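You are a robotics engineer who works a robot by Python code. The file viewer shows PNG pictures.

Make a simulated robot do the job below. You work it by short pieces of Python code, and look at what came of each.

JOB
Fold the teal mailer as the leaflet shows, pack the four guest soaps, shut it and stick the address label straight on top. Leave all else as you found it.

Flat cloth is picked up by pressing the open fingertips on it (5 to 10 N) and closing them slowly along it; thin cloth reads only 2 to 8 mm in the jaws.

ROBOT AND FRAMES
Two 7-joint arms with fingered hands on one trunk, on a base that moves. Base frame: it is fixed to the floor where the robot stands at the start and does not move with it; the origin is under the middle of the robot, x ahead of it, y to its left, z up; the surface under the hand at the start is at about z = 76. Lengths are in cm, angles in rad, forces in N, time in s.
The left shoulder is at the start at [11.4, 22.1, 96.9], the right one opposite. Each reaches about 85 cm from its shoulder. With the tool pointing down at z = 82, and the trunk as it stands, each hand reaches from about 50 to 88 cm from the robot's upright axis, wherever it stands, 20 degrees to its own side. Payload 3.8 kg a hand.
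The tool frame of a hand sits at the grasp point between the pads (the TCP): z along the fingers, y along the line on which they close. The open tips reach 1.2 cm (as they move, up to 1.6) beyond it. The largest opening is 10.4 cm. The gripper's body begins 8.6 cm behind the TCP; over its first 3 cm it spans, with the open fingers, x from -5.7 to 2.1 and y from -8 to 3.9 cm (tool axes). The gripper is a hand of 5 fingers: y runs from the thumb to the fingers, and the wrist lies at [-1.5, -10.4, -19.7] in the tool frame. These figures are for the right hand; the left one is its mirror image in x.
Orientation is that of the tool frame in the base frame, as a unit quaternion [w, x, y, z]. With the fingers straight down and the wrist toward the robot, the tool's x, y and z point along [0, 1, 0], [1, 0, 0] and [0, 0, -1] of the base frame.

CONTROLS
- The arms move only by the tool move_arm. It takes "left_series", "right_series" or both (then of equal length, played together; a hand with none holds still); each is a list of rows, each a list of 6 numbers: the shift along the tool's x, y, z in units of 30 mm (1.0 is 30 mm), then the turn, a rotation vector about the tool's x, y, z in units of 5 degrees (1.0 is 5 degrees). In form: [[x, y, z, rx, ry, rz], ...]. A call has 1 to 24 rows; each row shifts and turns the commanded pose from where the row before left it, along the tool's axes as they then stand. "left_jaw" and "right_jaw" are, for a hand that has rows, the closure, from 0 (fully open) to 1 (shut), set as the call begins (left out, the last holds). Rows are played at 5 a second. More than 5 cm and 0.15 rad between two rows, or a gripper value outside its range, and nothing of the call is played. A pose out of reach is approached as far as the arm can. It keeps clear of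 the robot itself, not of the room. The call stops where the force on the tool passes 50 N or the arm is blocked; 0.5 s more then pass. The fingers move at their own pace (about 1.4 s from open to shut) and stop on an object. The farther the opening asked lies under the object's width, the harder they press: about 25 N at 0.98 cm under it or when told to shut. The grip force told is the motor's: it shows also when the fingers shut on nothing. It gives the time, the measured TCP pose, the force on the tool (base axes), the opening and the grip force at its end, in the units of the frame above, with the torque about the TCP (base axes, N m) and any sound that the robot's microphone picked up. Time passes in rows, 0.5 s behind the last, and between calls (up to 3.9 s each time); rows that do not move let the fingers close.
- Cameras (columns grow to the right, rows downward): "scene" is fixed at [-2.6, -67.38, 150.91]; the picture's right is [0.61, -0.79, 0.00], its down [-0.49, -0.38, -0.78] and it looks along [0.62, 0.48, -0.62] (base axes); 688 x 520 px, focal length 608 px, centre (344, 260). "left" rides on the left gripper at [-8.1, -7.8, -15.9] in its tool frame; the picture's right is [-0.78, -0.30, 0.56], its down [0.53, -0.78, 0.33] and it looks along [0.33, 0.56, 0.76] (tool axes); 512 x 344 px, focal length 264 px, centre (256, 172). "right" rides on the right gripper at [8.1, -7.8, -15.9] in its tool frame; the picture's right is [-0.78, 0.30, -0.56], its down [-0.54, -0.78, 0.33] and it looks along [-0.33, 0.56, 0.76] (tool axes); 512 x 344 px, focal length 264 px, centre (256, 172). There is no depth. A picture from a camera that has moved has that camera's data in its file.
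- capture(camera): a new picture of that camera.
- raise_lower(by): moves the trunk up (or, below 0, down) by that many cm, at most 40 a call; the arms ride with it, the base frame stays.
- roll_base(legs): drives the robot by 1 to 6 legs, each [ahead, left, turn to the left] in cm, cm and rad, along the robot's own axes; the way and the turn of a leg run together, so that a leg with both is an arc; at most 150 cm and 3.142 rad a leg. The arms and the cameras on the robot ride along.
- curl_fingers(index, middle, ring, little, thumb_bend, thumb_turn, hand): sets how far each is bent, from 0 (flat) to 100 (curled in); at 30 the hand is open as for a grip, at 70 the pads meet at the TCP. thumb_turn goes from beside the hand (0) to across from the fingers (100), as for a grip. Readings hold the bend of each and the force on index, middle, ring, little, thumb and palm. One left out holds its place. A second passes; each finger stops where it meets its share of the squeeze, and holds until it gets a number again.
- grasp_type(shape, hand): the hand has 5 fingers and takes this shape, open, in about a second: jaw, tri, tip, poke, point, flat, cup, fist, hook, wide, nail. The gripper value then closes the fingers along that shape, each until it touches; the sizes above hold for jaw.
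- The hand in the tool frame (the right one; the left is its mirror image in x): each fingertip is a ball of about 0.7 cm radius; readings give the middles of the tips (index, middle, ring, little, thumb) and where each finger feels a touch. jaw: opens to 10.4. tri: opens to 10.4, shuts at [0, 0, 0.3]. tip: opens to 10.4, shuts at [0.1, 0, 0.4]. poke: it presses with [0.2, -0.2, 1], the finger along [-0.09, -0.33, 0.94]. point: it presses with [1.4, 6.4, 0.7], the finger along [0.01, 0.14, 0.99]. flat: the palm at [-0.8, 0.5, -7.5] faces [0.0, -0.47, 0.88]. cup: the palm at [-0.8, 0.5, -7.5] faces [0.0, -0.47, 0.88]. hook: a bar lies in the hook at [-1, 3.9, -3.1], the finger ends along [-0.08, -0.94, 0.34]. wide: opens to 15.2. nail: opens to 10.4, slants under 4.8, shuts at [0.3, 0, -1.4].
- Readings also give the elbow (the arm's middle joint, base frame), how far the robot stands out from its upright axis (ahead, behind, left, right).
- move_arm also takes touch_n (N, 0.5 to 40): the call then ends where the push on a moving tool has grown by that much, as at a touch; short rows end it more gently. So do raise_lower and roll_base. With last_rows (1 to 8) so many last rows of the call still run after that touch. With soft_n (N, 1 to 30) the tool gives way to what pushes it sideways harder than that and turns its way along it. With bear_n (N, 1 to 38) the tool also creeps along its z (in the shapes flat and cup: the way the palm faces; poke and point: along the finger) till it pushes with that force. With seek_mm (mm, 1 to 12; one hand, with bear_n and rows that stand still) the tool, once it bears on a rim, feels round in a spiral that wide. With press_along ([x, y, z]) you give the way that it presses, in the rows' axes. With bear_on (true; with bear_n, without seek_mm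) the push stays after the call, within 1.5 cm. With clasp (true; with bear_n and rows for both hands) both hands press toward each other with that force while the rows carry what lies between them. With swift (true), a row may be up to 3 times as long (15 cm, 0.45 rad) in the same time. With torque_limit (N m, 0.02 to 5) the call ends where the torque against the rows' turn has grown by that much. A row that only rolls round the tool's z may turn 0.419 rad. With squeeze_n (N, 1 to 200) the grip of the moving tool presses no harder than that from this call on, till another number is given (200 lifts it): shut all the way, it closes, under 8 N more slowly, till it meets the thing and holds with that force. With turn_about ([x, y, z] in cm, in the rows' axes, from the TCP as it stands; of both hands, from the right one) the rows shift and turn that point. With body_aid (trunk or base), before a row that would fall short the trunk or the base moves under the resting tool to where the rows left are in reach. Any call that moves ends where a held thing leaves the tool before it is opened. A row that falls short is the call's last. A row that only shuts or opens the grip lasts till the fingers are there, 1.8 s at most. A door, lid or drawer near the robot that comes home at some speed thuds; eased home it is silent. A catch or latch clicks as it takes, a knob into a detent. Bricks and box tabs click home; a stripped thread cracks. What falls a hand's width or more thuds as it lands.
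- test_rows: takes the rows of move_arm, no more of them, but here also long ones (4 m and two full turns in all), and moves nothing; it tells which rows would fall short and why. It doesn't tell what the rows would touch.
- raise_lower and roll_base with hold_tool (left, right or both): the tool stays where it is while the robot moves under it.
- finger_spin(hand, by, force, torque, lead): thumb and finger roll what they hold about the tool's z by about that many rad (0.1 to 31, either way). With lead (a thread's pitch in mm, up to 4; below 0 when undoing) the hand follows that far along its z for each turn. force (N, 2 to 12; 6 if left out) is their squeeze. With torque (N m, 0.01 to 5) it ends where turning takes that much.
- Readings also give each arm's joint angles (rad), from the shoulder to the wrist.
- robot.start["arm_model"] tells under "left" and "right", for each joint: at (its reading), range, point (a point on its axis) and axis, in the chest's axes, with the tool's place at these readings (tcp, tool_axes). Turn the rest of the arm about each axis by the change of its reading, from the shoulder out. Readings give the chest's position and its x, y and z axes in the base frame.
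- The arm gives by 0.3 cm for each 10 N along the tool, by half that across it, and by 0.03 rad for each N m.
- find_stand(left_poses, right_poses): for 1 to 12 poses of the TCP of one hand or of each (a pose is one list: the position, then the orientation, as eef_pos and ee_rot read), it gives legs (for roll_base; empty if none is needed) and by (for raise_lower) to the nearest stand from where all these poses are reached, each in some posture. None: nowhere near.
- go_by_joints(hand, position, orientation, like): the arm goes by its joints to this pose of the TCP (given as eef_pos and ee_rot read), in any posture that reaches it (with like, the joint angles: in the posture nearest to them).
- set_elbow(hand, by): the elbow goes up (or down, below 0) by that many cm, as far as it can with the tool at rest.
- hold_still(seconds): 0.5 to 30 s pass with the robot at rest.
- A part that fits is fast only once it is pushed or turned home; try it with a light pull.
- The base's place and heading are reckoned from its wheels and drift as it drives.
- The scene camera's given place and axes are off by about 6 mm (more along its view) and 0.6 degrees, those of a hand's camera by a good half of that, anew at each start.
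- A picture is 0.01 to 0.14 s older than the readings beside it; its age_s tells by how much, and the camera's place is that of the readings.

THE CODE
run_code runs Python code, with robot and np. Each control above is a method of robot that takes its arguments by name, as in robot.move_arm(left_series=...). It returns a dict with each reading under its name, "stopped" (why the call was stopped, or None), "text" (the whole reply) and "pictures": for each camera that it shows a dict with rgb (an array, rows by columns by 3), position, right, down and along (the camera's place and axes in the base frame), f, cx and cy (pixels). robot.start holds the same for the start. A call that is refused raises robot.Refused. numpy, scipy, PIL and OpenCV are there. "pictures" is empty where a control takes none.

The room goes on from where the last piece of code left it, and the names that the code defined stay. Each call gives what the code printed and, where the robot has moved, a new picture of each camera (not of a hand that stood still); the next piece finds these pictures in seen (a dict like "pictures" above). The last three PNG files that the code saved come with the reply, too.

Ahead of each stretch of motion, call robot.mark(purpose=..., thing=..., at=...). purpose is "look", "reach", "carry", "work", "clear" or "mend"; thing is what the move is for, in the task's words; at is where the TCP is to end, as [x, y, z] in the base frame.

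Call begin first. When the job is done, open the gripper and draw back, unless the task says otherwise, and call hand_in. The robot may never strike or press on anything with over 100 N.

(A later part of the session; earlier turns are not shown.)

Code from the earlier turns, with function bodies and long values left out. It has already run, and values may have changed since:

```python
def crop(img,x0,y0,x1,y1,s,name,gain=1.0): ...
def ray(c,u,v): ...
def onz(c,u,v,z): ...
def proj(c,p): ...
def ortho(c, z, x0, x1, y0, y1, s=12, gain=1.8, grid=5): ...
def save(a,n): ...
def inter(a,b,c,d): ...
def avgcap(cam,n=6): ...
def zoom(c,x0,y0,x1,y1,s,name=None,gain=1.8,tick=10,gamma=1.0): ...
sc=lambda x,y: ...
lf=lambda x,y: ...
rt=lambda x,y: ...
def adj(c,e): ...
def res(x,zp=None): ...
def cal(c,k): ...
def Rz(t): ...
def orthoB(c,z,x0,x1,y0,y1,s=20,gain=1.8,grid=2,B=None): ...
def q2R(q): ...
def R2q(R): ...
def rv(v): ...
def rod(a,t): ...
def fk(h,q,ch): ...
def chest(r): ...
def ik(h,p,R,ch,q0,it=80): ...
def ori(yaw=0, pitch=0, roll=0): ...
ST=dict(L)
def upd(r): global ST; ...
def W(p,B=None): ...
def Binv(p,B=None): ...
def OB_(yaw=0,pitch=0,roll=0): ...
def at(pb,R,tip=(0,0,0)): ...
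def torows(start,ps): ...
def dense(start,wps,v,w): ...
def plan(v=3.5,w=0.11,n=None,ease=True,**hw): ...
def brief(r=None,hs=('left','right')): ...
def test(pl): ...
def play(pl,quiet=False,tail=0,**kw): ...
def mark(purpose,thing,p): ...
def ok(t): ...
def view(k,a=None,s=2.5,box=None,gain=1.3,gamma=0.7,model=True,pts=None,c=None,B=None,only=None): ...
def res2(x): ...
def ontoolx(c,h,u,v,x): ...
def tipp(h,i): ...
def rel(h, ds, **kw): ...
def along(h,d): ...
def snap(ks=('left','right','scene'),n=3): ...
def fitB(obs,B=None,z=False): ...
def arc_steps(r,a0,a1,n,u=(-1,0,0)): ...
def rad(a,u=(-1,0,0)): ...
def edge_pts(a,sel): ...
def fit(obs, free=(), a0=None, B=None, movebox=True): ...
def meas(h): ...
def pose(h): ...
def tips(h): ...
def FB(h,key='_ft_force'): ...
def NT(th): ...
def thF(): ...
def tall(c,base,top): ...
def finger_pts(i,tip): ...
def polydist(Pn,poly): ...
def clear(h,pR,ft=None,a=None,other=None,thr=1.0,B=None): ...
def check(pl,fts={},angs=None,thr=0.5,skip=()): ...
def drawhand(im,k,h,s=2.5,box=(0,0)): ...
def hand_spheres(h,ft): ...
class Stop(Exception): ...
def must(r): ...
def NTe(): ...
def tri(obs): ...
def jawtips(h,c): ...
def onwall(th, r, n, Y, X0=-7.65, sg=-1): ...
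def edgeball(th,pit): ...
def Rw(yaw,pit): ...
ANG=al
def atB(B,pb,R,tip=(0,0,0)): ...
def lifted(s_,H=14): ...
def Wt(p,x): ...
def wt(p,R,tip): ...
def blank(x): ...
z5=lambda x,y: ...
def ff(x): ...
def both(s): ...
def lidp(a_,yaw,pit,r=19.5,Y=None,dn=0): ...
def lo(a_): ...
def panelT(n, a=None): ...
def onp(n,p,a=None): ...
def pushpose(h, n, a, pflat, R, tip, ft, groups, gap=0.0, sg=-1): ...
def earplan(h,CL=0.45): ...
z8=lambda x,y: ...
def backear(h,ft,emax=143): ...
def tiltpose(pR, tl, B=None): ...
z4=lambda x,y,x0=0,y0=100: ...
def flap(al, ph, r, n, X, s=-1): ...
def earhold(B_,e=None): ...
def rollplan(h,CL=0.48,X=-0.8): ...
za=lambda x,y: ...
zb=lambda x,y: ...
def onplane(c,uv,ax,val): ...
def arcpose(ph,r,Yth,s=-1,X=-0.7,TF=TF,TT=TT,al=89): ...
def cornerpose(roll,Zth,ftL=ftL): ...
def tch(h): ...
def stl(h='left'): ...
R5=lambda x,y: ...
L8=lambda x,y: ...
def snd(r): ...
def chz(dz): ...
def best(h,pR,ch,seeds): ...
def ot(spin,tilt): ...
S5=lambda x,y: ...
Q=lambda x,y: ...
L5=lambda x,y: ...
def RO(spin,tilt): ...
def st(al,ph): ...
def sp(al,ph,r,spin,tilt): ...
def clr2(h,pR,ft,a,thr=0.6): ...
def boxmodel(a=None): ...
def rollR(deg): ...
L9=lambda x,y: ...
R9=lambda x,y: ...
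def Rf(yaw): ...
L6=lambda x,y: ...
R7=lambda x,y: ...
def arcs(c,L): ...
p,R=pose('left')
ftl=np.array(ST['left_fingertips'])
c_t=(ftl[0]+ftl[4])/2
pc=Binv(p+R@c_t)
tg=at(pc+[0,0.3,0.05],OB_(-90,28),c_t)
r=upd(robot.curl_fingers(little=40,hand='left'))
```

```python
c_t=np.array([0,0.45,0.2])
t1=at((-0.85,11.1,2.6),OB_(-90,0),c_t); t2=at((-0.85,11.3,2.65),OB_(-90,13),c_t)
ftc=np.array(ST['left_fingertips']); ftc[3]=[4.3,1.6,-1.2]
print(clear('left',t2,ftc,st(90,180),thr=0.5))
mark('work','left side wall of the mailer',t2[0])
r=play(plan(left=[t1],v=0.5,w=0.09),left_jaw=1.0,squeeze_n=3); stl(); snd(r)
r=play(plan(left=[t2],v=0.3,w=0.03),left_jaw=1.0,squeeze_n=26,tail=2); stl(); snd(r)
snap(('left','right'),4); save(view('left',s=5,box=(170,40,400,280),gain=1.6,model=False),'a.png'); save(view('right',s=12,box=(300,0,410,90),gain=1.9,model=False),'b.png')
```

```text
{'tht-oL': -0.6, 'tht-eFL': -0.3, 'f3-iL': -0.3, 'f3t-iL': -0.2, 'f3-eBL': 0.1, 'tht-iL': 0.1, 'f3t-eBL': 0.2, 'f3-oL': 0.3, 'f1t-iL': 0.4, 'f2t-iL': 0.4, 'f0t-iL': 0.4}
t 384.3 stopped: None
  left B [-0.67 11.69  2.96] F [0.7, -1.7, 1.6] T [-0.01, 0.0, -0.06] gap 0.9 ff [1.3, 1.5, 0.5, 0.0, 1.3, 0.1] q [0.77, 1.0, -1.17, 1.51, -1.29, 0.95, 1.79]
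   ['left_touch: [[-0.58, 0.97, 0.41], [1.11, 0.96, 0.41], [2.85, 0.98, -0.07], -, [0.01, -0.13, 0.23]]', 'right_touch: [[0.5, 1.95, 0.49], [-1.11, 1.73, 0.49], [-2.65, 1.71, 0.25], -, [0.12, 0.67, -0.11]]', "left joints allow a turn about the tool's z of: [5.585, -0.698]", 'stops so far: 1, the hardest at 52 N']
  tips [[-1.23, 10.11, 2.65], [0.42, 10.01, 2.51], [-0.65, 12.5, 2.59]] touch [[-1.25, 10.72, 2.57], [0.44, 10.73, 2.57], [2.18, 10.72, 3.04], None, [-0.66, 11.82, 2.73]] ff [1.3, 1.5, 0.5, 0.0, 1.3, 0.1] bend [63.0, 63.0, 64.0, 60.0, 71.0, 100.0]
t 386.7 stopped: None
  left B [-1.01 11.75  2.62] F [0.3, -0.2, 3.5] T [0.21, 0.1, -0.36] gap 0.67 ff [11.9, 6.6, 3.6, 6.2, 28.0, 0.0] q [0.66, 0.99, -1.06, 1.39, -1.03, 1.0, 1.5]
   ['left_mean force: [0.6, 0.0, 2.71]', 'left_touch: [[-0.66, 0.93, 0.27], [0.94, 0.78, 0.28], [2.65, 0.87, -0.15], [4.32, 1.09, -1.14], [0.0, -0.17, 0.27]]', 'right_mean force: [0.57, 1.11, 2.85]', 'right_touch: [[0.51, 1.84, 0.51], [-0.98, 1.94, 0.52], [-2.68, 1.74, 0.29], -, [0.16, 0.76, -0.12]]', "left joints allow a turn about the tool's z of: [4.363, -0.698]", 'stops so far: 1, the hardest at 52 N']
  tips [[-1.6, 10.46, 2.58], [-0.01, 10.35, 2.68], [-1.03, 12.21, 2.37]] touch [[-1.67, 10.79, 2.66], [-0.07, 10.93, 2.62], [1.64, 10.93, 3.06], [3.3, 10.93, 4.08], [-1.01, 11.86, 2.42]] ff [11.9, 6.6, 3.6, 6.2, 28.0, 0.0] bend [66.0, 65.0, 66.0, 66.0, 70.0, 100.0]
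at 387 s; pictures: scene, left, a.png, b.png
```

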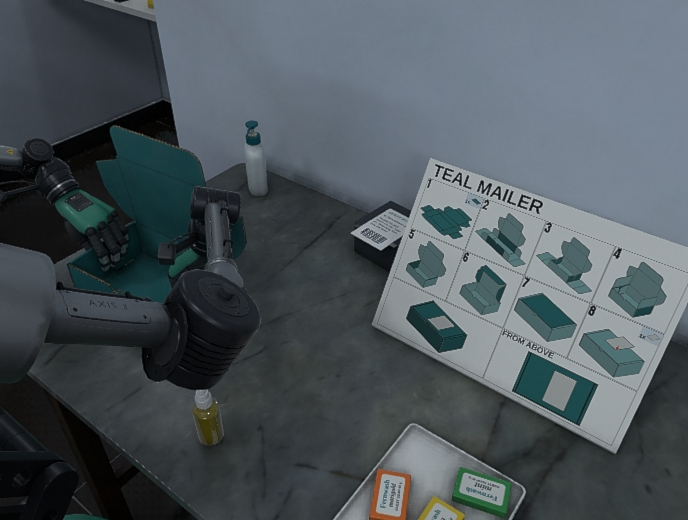

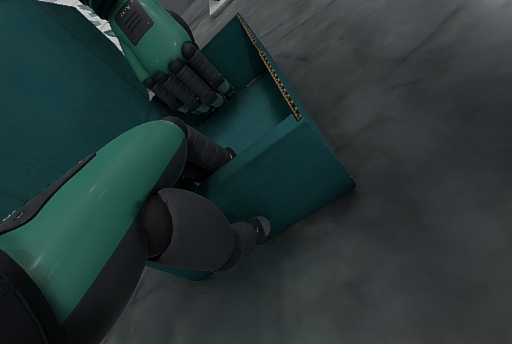

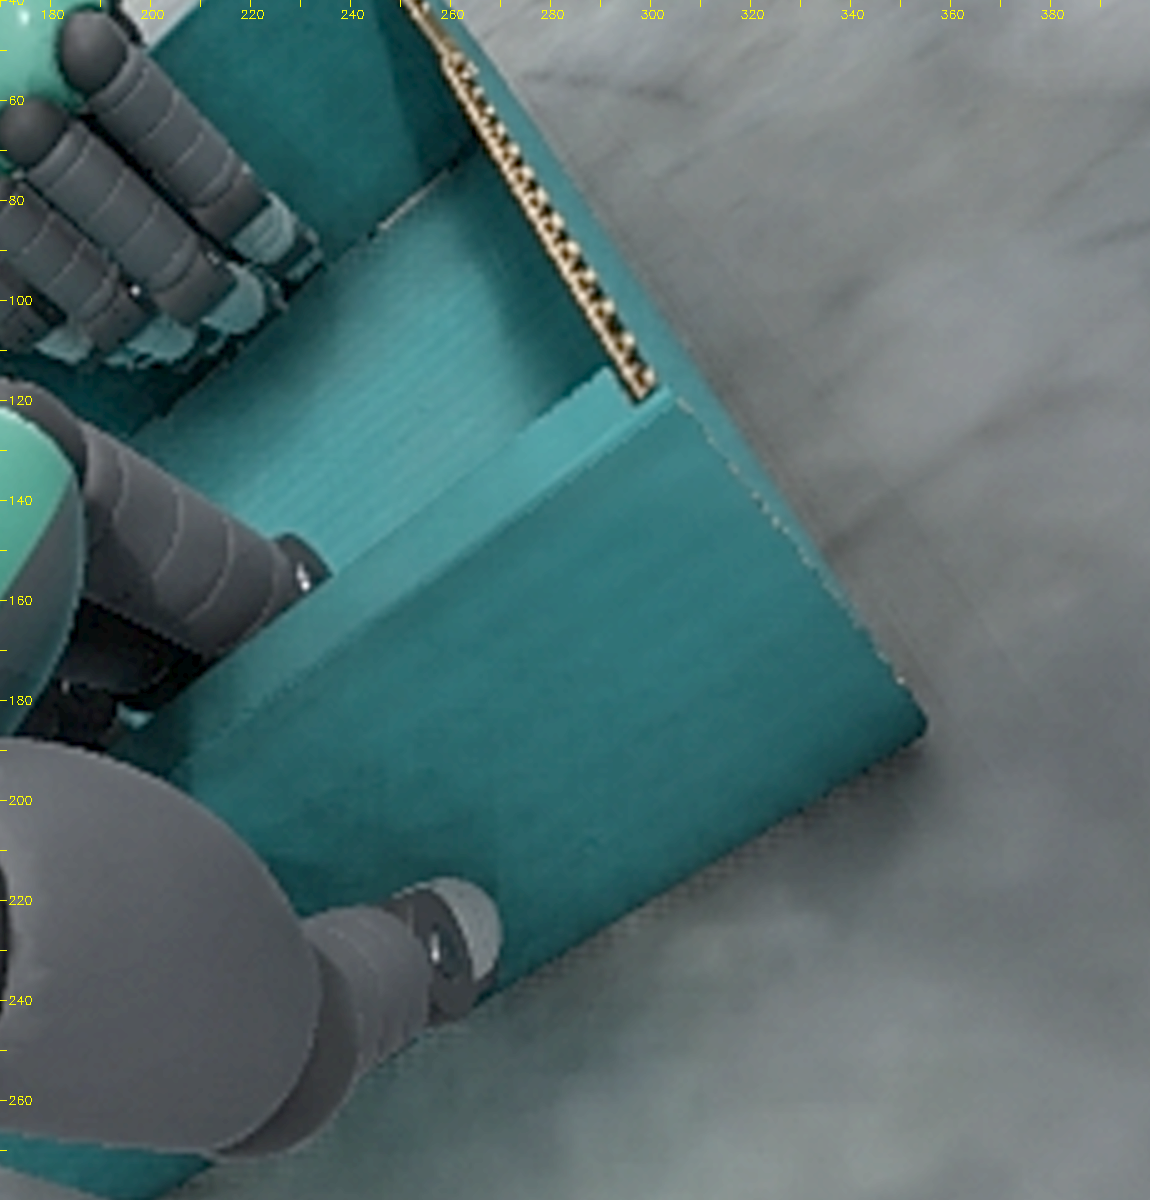

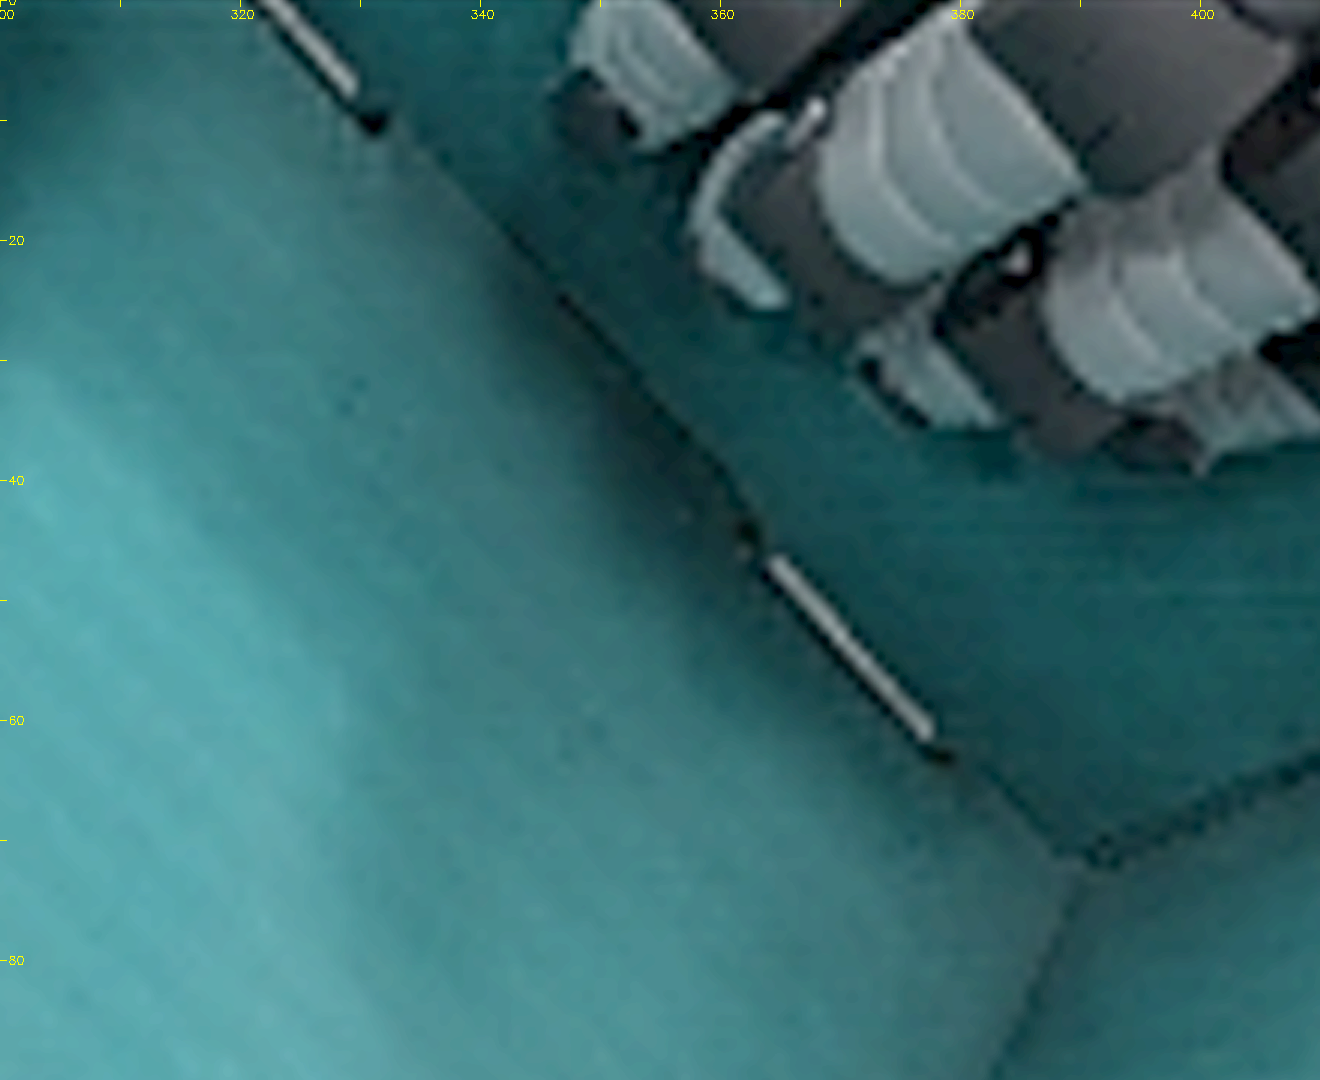

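```python
t3=at((-0.9,11.3,2.45),OB_(-90,-6),c_t)
mark('work','left side wall of the mailer',t3[0])
r=play(plan(left=[t3],v=0.3,w=0.05),left_jaw=1.0,squeeze_n=26,tail=1); stl(); snd(r)
snap(('left','right'),4); save(view('left',s=5,box=(170,40,400,280),gain=1.6,model=False),'a.png'); save(view('right',s=12,box=(300,0,410,90),gain=1.9,model=False),'b.png')
```

```text
t 388.6 stopped: None
  left B [-1.07 11.6   2.73] F [-0.7, -2.8, 3.3] T [-0.16, -0.02, -0.13] gap 0.63 ff [12.9, 7.9, 2.9, 0.6, 21.6, 0.0] q [0.83, 0.99, -1.23, 1.55, -1.45, 0.97, 1.95]
   ['left_touch: [[-0.61, 0.76, 0.36], [1.1, 0.82, 0.42], [2.79, 0.77, -0.02], [4.17, 0.6, -1.19], [0.01, -0.19, 0.14]]', 'right_touch: [[0.43, 1.81, 0.49], [-1.05, 1.9, 0.49], [-2.71, 1.68, 0.33], -, [0.06, 0.86, -0.17]]', "left joints allow a turn about the tool's z of: [5.411, -0.698]", 'stops so far: 1, the hardest at 52 N']
  tips [[-1.71, 10.27, 2.42], [0.02, 10.32, 2.28], [-1.01, 12.11, 2.7]] touch [[-1.7, 10.83, 2.4], [0.01, 10.77, 2.32], [1.7, 10.77, 2.76], [3.09, 10.82, 3.93], [-1.07, 11.75, 2.71]] ff [12.9, 7.9, 2.9, 0.6, 21.6, 0.0] bend [66.0, 66.0, 67.0, 70.0, 70.0, 100.0]
at 389 s; pictures: scene, left, a.png, b.png
```

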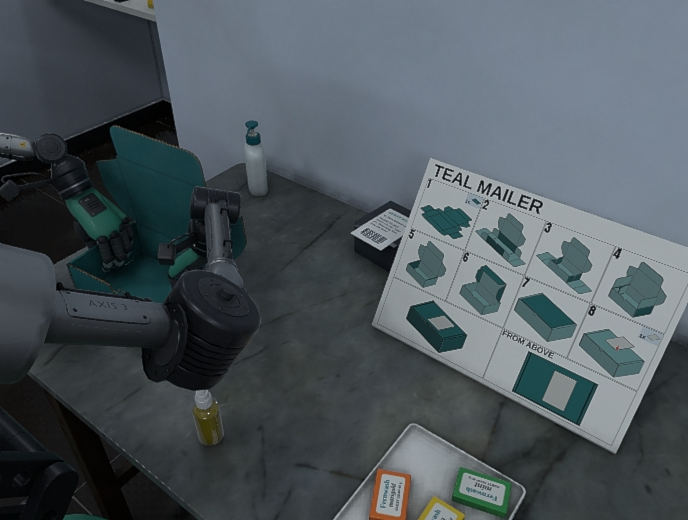

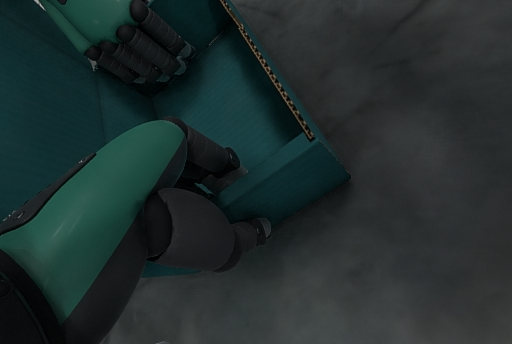

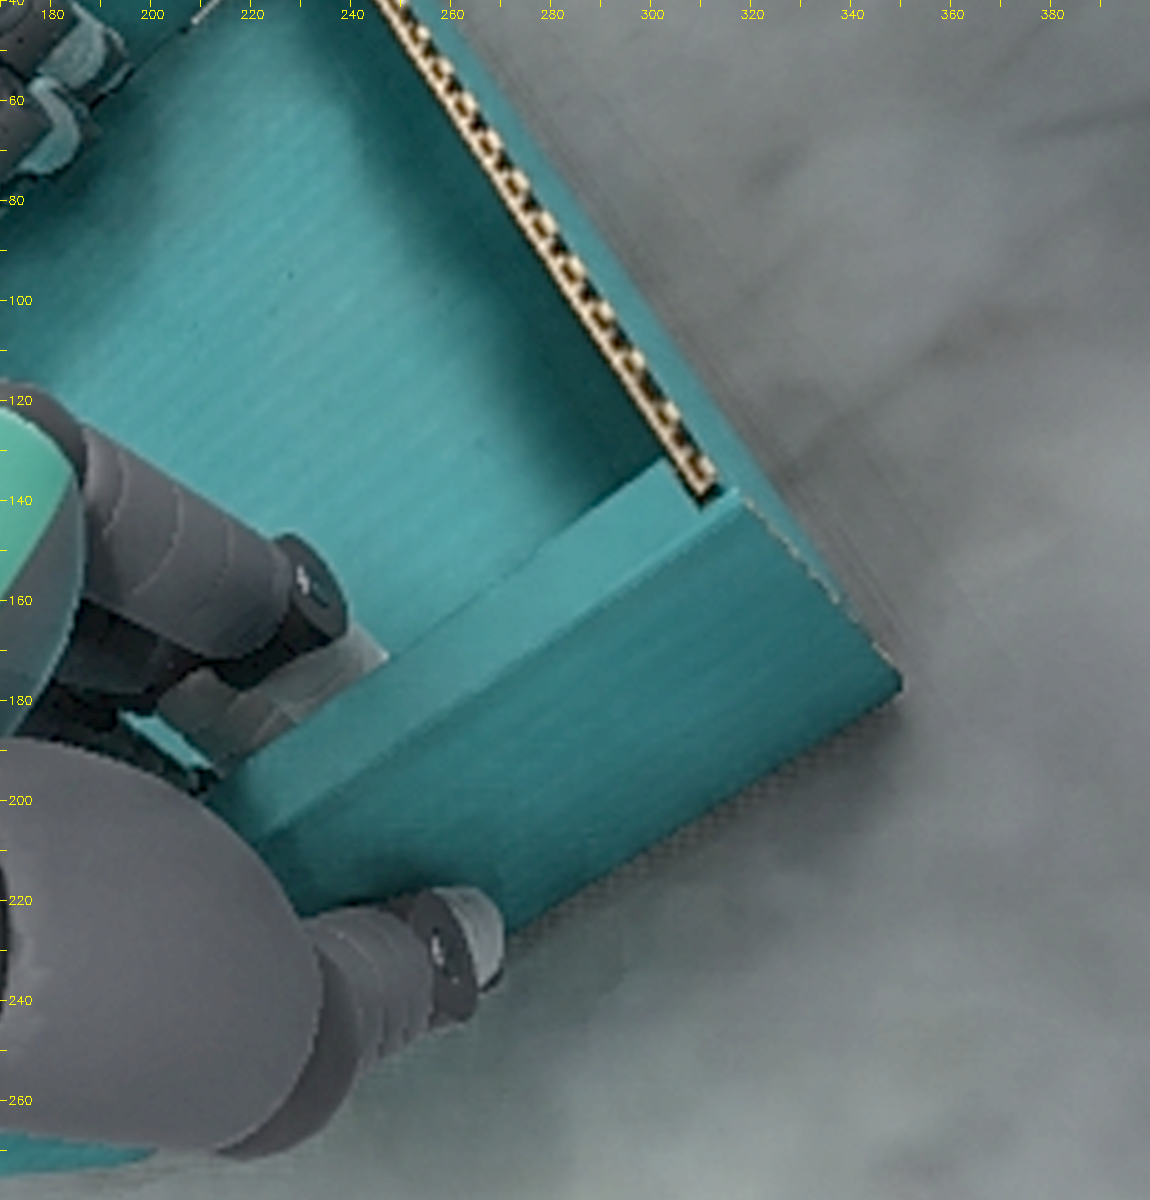

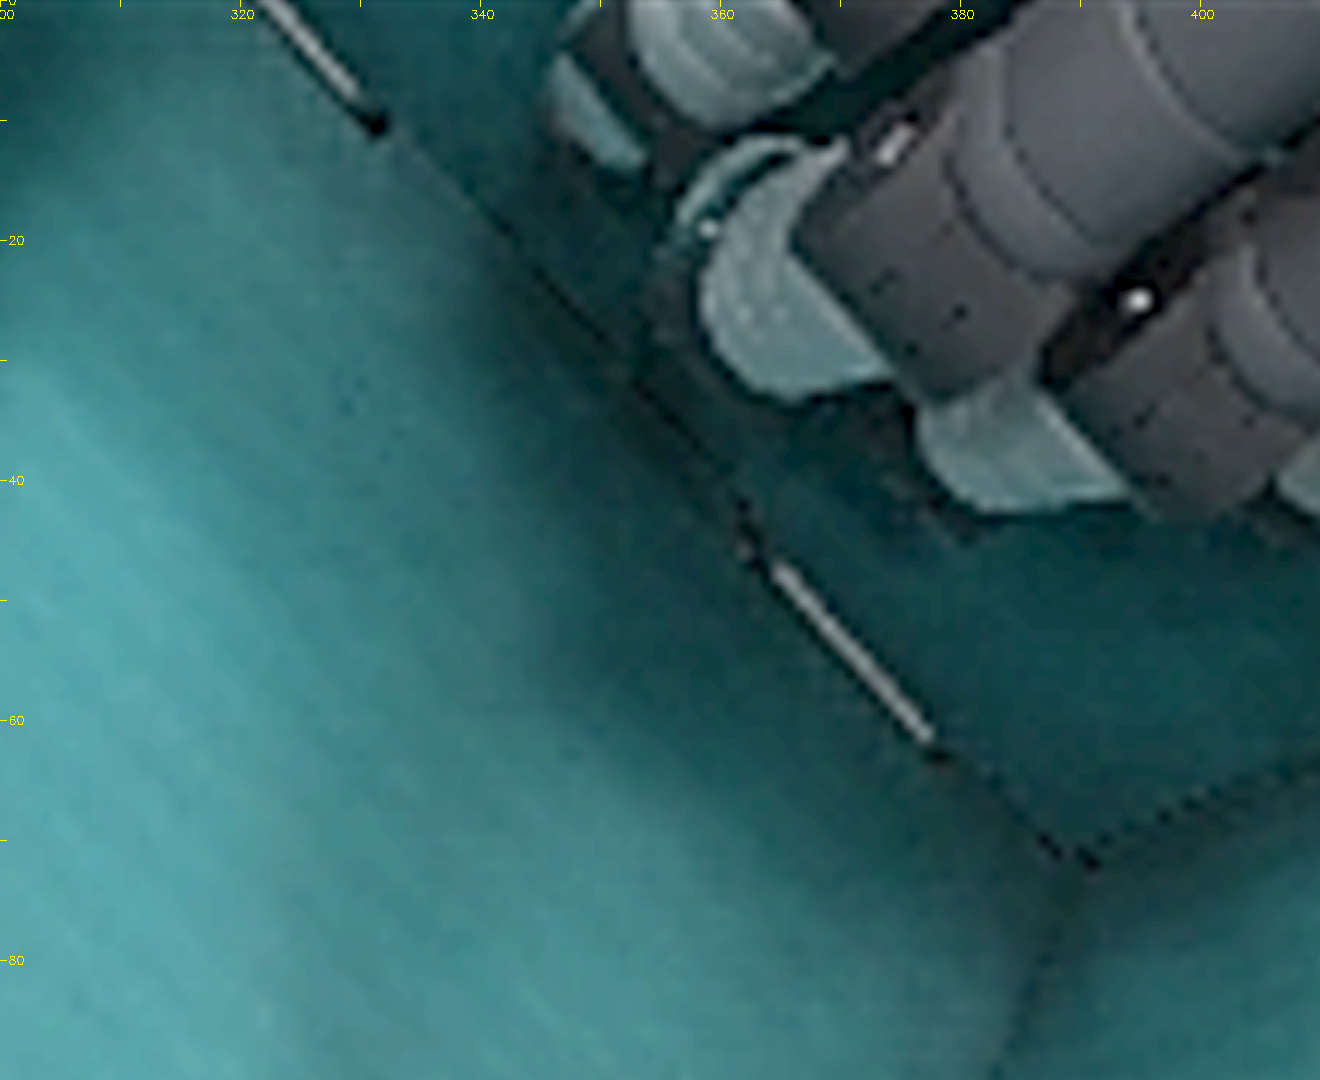

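```python
mark('reach','top of the mailer left side wall',W([-0.5,10.95,9.5]))
up=[at((-1.0,11.45,4.5),OB_(-90,-2)),at((-0.8,11.5,8.5),OB_(-90,10)),at((-0.4,11.2,10.8),OB_(-90,20))]
pl=plan(left=up,v=1.6); pl['left']=[pose('left')]+pl['left']
r=must(play(pl,left_jaw=0.66,quiet=True)); snd(r)
r=upd(robot.grasp_type(shape='poke',hand='left')); snd(r); TP=tipp('left',0); print(TP)
snap(('left','right'),4); save(view('left',s=6,box=(170,100,380,280),gain=1.6,model=False,pts=[(-0.6,10.95,7.55)]),'a.png'); save(view('right',s=8,box=(300,0,480,90),gain=1.9,model=False,pts=[(3,10.95,7.55),(6,10.95,7.55)]),'b.png')
```

```text
[-0.2   0.48  0.37]
at 394 s; pictures: scene, left, a.png, b.png
```

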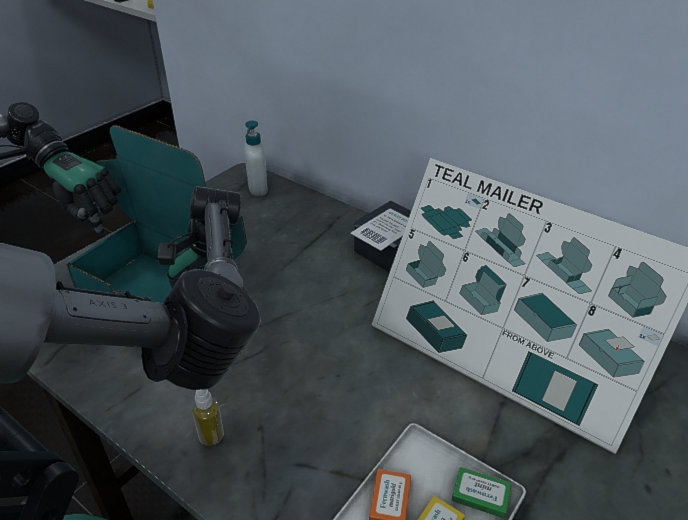

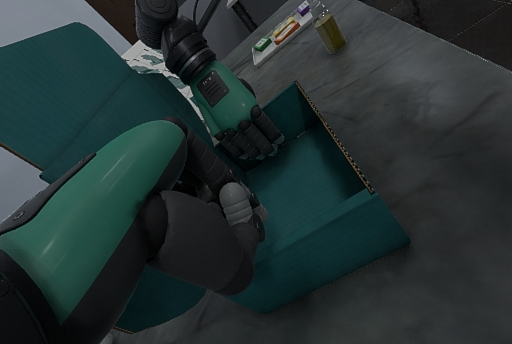

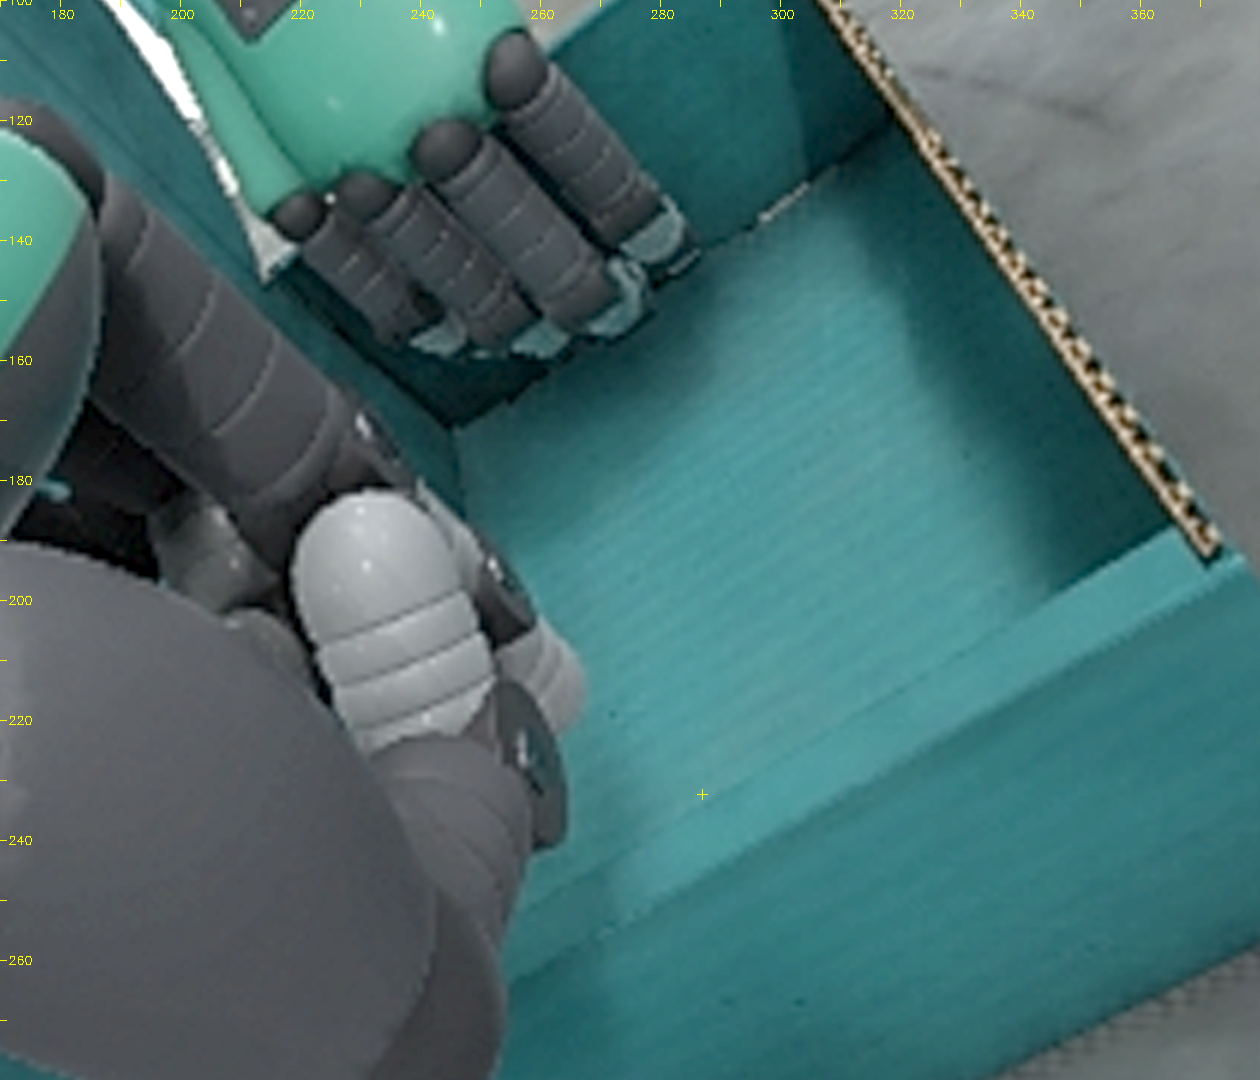

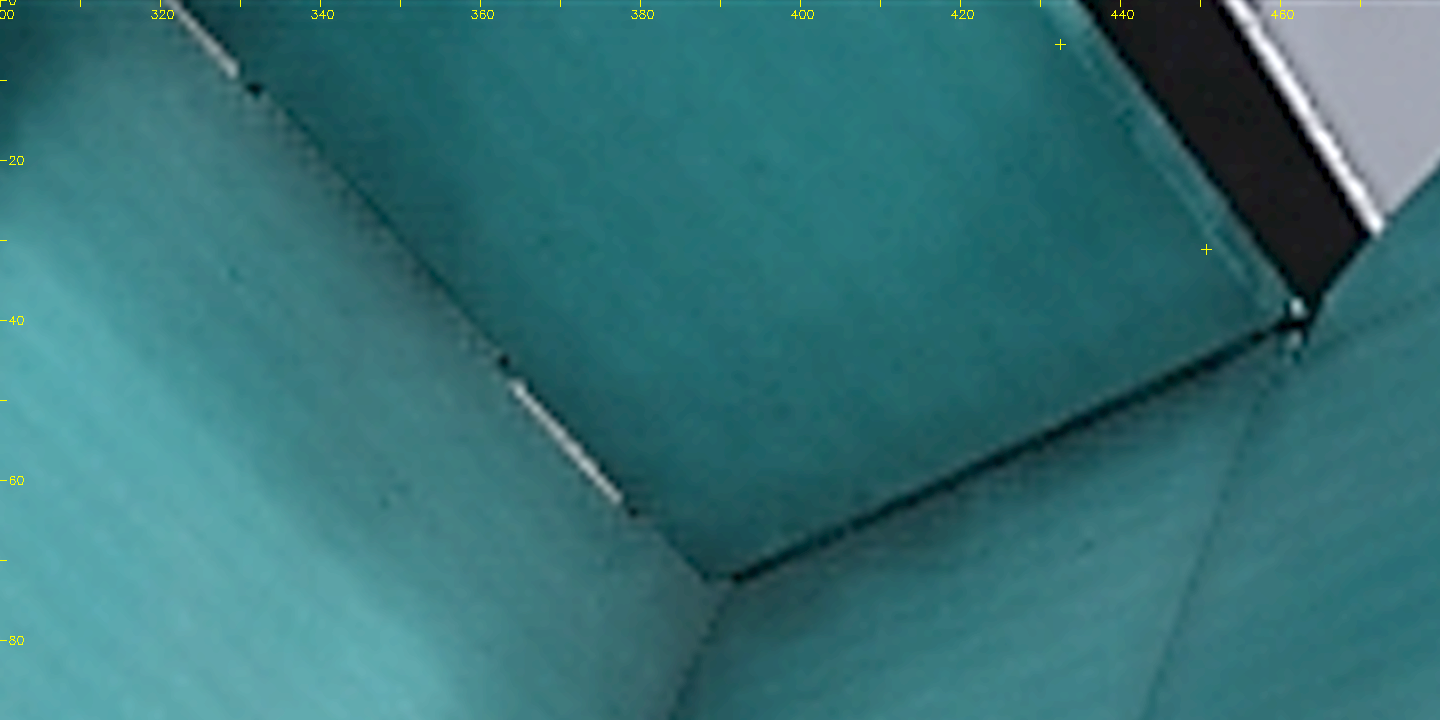

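```python
Rp=OB_(-90,20)
pre=at((-0.6,11.3,9.0),Rp,TP); tgt=at((-0.6,11.3,7.8),Rp,TP)
mark('work','top of the mailer left side wall',tgt[0])
r=play(plan(left=[pre,tgt],v=0.4,ease=False),touch_n=4,quiet=True); stl(); snd(r)
r=upd(robot.move_arm(left_series=[[0.]*6]*4,bear_n=24,press_along=along('left',(0,0,-1)))); brief(r,('left',)); stl(); snd(r)
snap(('right',),4); save(view('right',s=8,box=(300,0,480,90),gain=1.9,model=False),'b.png')
```

```text
tips [[-0.66, 11.75, 8.19], [0.45, 13.78, 12.78], [-0.98, 13.51, 12.23]] touch [[-0.94, 11.05, 7.52], None, None, None, None] ff [1.1, 0.0, 0.1, 0.1, 0.0, 0.0] bend [71.0, 93.0, 95.0, 96.0, 100.0, 100.0]
SOUND ['heard: click, click']
t 397.3 stopped: None
  left B [-0.51 11.49  7.47] F [-3.2, 1.3, 22.5] T [-0.13, 0.11, -0.06] gap 0.0 ff [22.4, 0.0, 0.0, 0.0, 0.0, 0.0] q [0.67, 1.04, -1.0, 1.41, -0.87, 1.09, 1.46]
   ['left_mean force: [-2.86, 0.64, 15.3]', 'left_touch: [[-0.55, 0.46, 1.08], -, -, -, -]', 'right_mean force: [1.67, 0.21, 0.26]', 'right_touch: [[0.53, 1.84, 0.48], [-1.08, 1.76, 0.53], [-2.63, 1.68, 0.21], -, [0.05, 0.81, -0.1]]', "left joints allow a turn about the tool's z of: [5.934, -0.873]", 'stops so far: 1, the hardest at 52 N']
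  tips [[-0.79, 11.49, 7.84], [0.34, 13.55, 12.41], [-1.1, 13.29, 11.86]] touch [[-1.12, 10.82, 7.26], None, None, None, None] ff [22.4, 0.0, 0.0, 0.0, 0.0, 0.0] bend [71.0, 93.0, 95.0, 96.0, 100.0, 100.0]
at 397 s; pictures: scene, left, b.png
```

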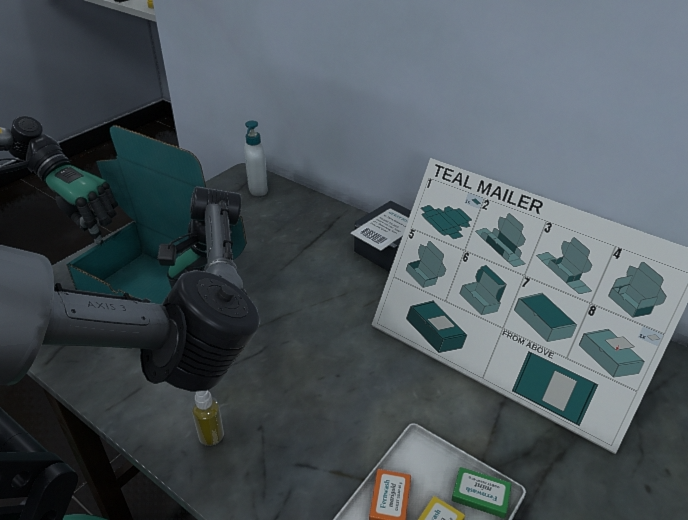

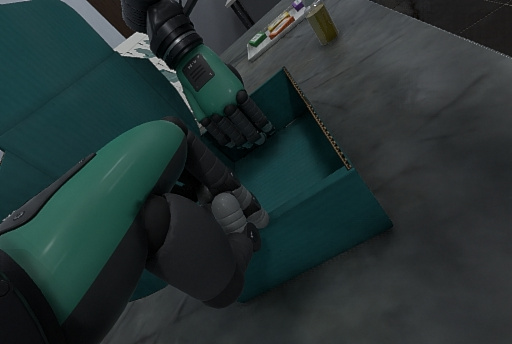

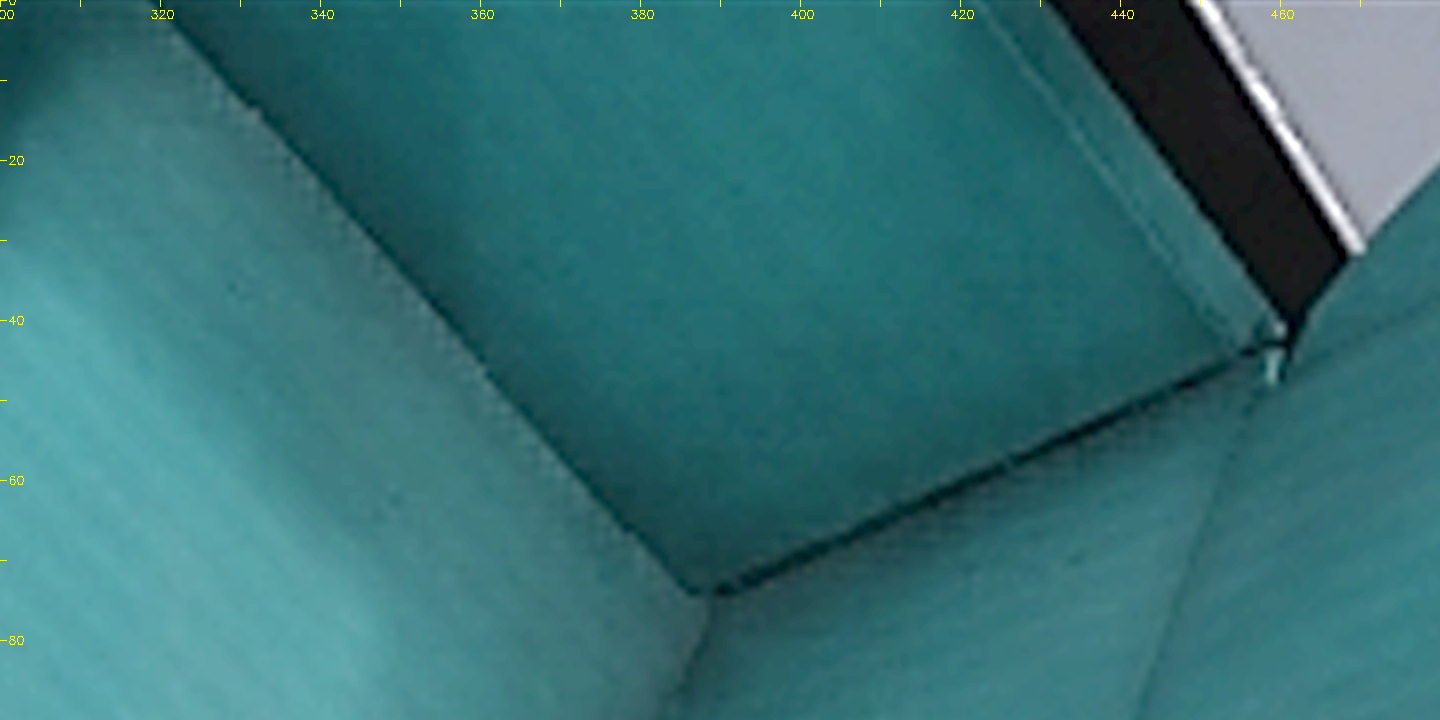

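```python
ANG.update(oL=90,sL=90,iL=90,eFL=90,eBL=90)
snap(('left',),6); save(view('left',s=14,box=(215,100,305,165),gain=2.2,model=False),'a.png')
pR,RR=pose('right'); pb=Binv(pR); print(pb,tch('right'))
yc=-11.85
up=[at((pb[0],yc-0.1,4.2),OB_(93,-10)),at((pb[0],yc-0.2,8.3),OB_(92,6)),at((pb[0]-0.2,yc,10.8),OB_(90,20))]
plr=plan(right=up,v=1.6)['right']; plr=[pose('right')]+plr
pL,RL=pose('left'); pl=dict(right=plr,left=[(pL+[0,0,0.45],RL)]*len(plr))
check({'right':plr[2:]},{'right':jawtips('right',0.62)},thr=0.4)
mark('clear','mailer right side wall',up[-1][0])
r=play(pl,right_jaw=0.62); snd(r)
snap(('left','right'),6); save(view('left',s=14,box=(215,100,305,165),gain=2.2,model=False),'b.png'); save(view('right'),'c.png')
```

```text
[  0.22 -12.96   2.33] [[-0.41, -11.38, 1.37], [1.21, -11.35, 1.31], [2.76, -11.22, 1.6], None, [0.15, -12.16, 2.21]]
check right {}
t 399.6 stopped: None
  right B [ -0.01 -11.83  10.73] F [0.4, -0.3, 0.2] T [-0.01, 0.02, 0.01] gap 4.03 ff [0.1, 0.0, 0.0, 0.0, 0.0, 0.0] q [0.69, 0.53, -0.86, 1.46, 1.71, -1.1, -1.23]
  left B [-0.33 11.84  7.79] F [3.1, -0.7, 15.8] T [0.04, 0.08, 0.05] gap 0.0 ff [15.0, 0.0, 0.1, 0.0, 0.1, 0.0] q [0.68, 1.04, -1.0, 1.42, -0.87, 1.08, 1.46]
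   ['left_touch: [[-0.84, -0.59, 0.86], -, -, -, -]', "left joints allow a turn about the tool's z of: [5.061, -0.873]", "right joints allow a turn about the tool's z of: [2.793, -2.094]", 'stops so far: 1, the hardest at 52 N']
at 400 s; pictures: scene, right, a.png, b.png, c.png
```

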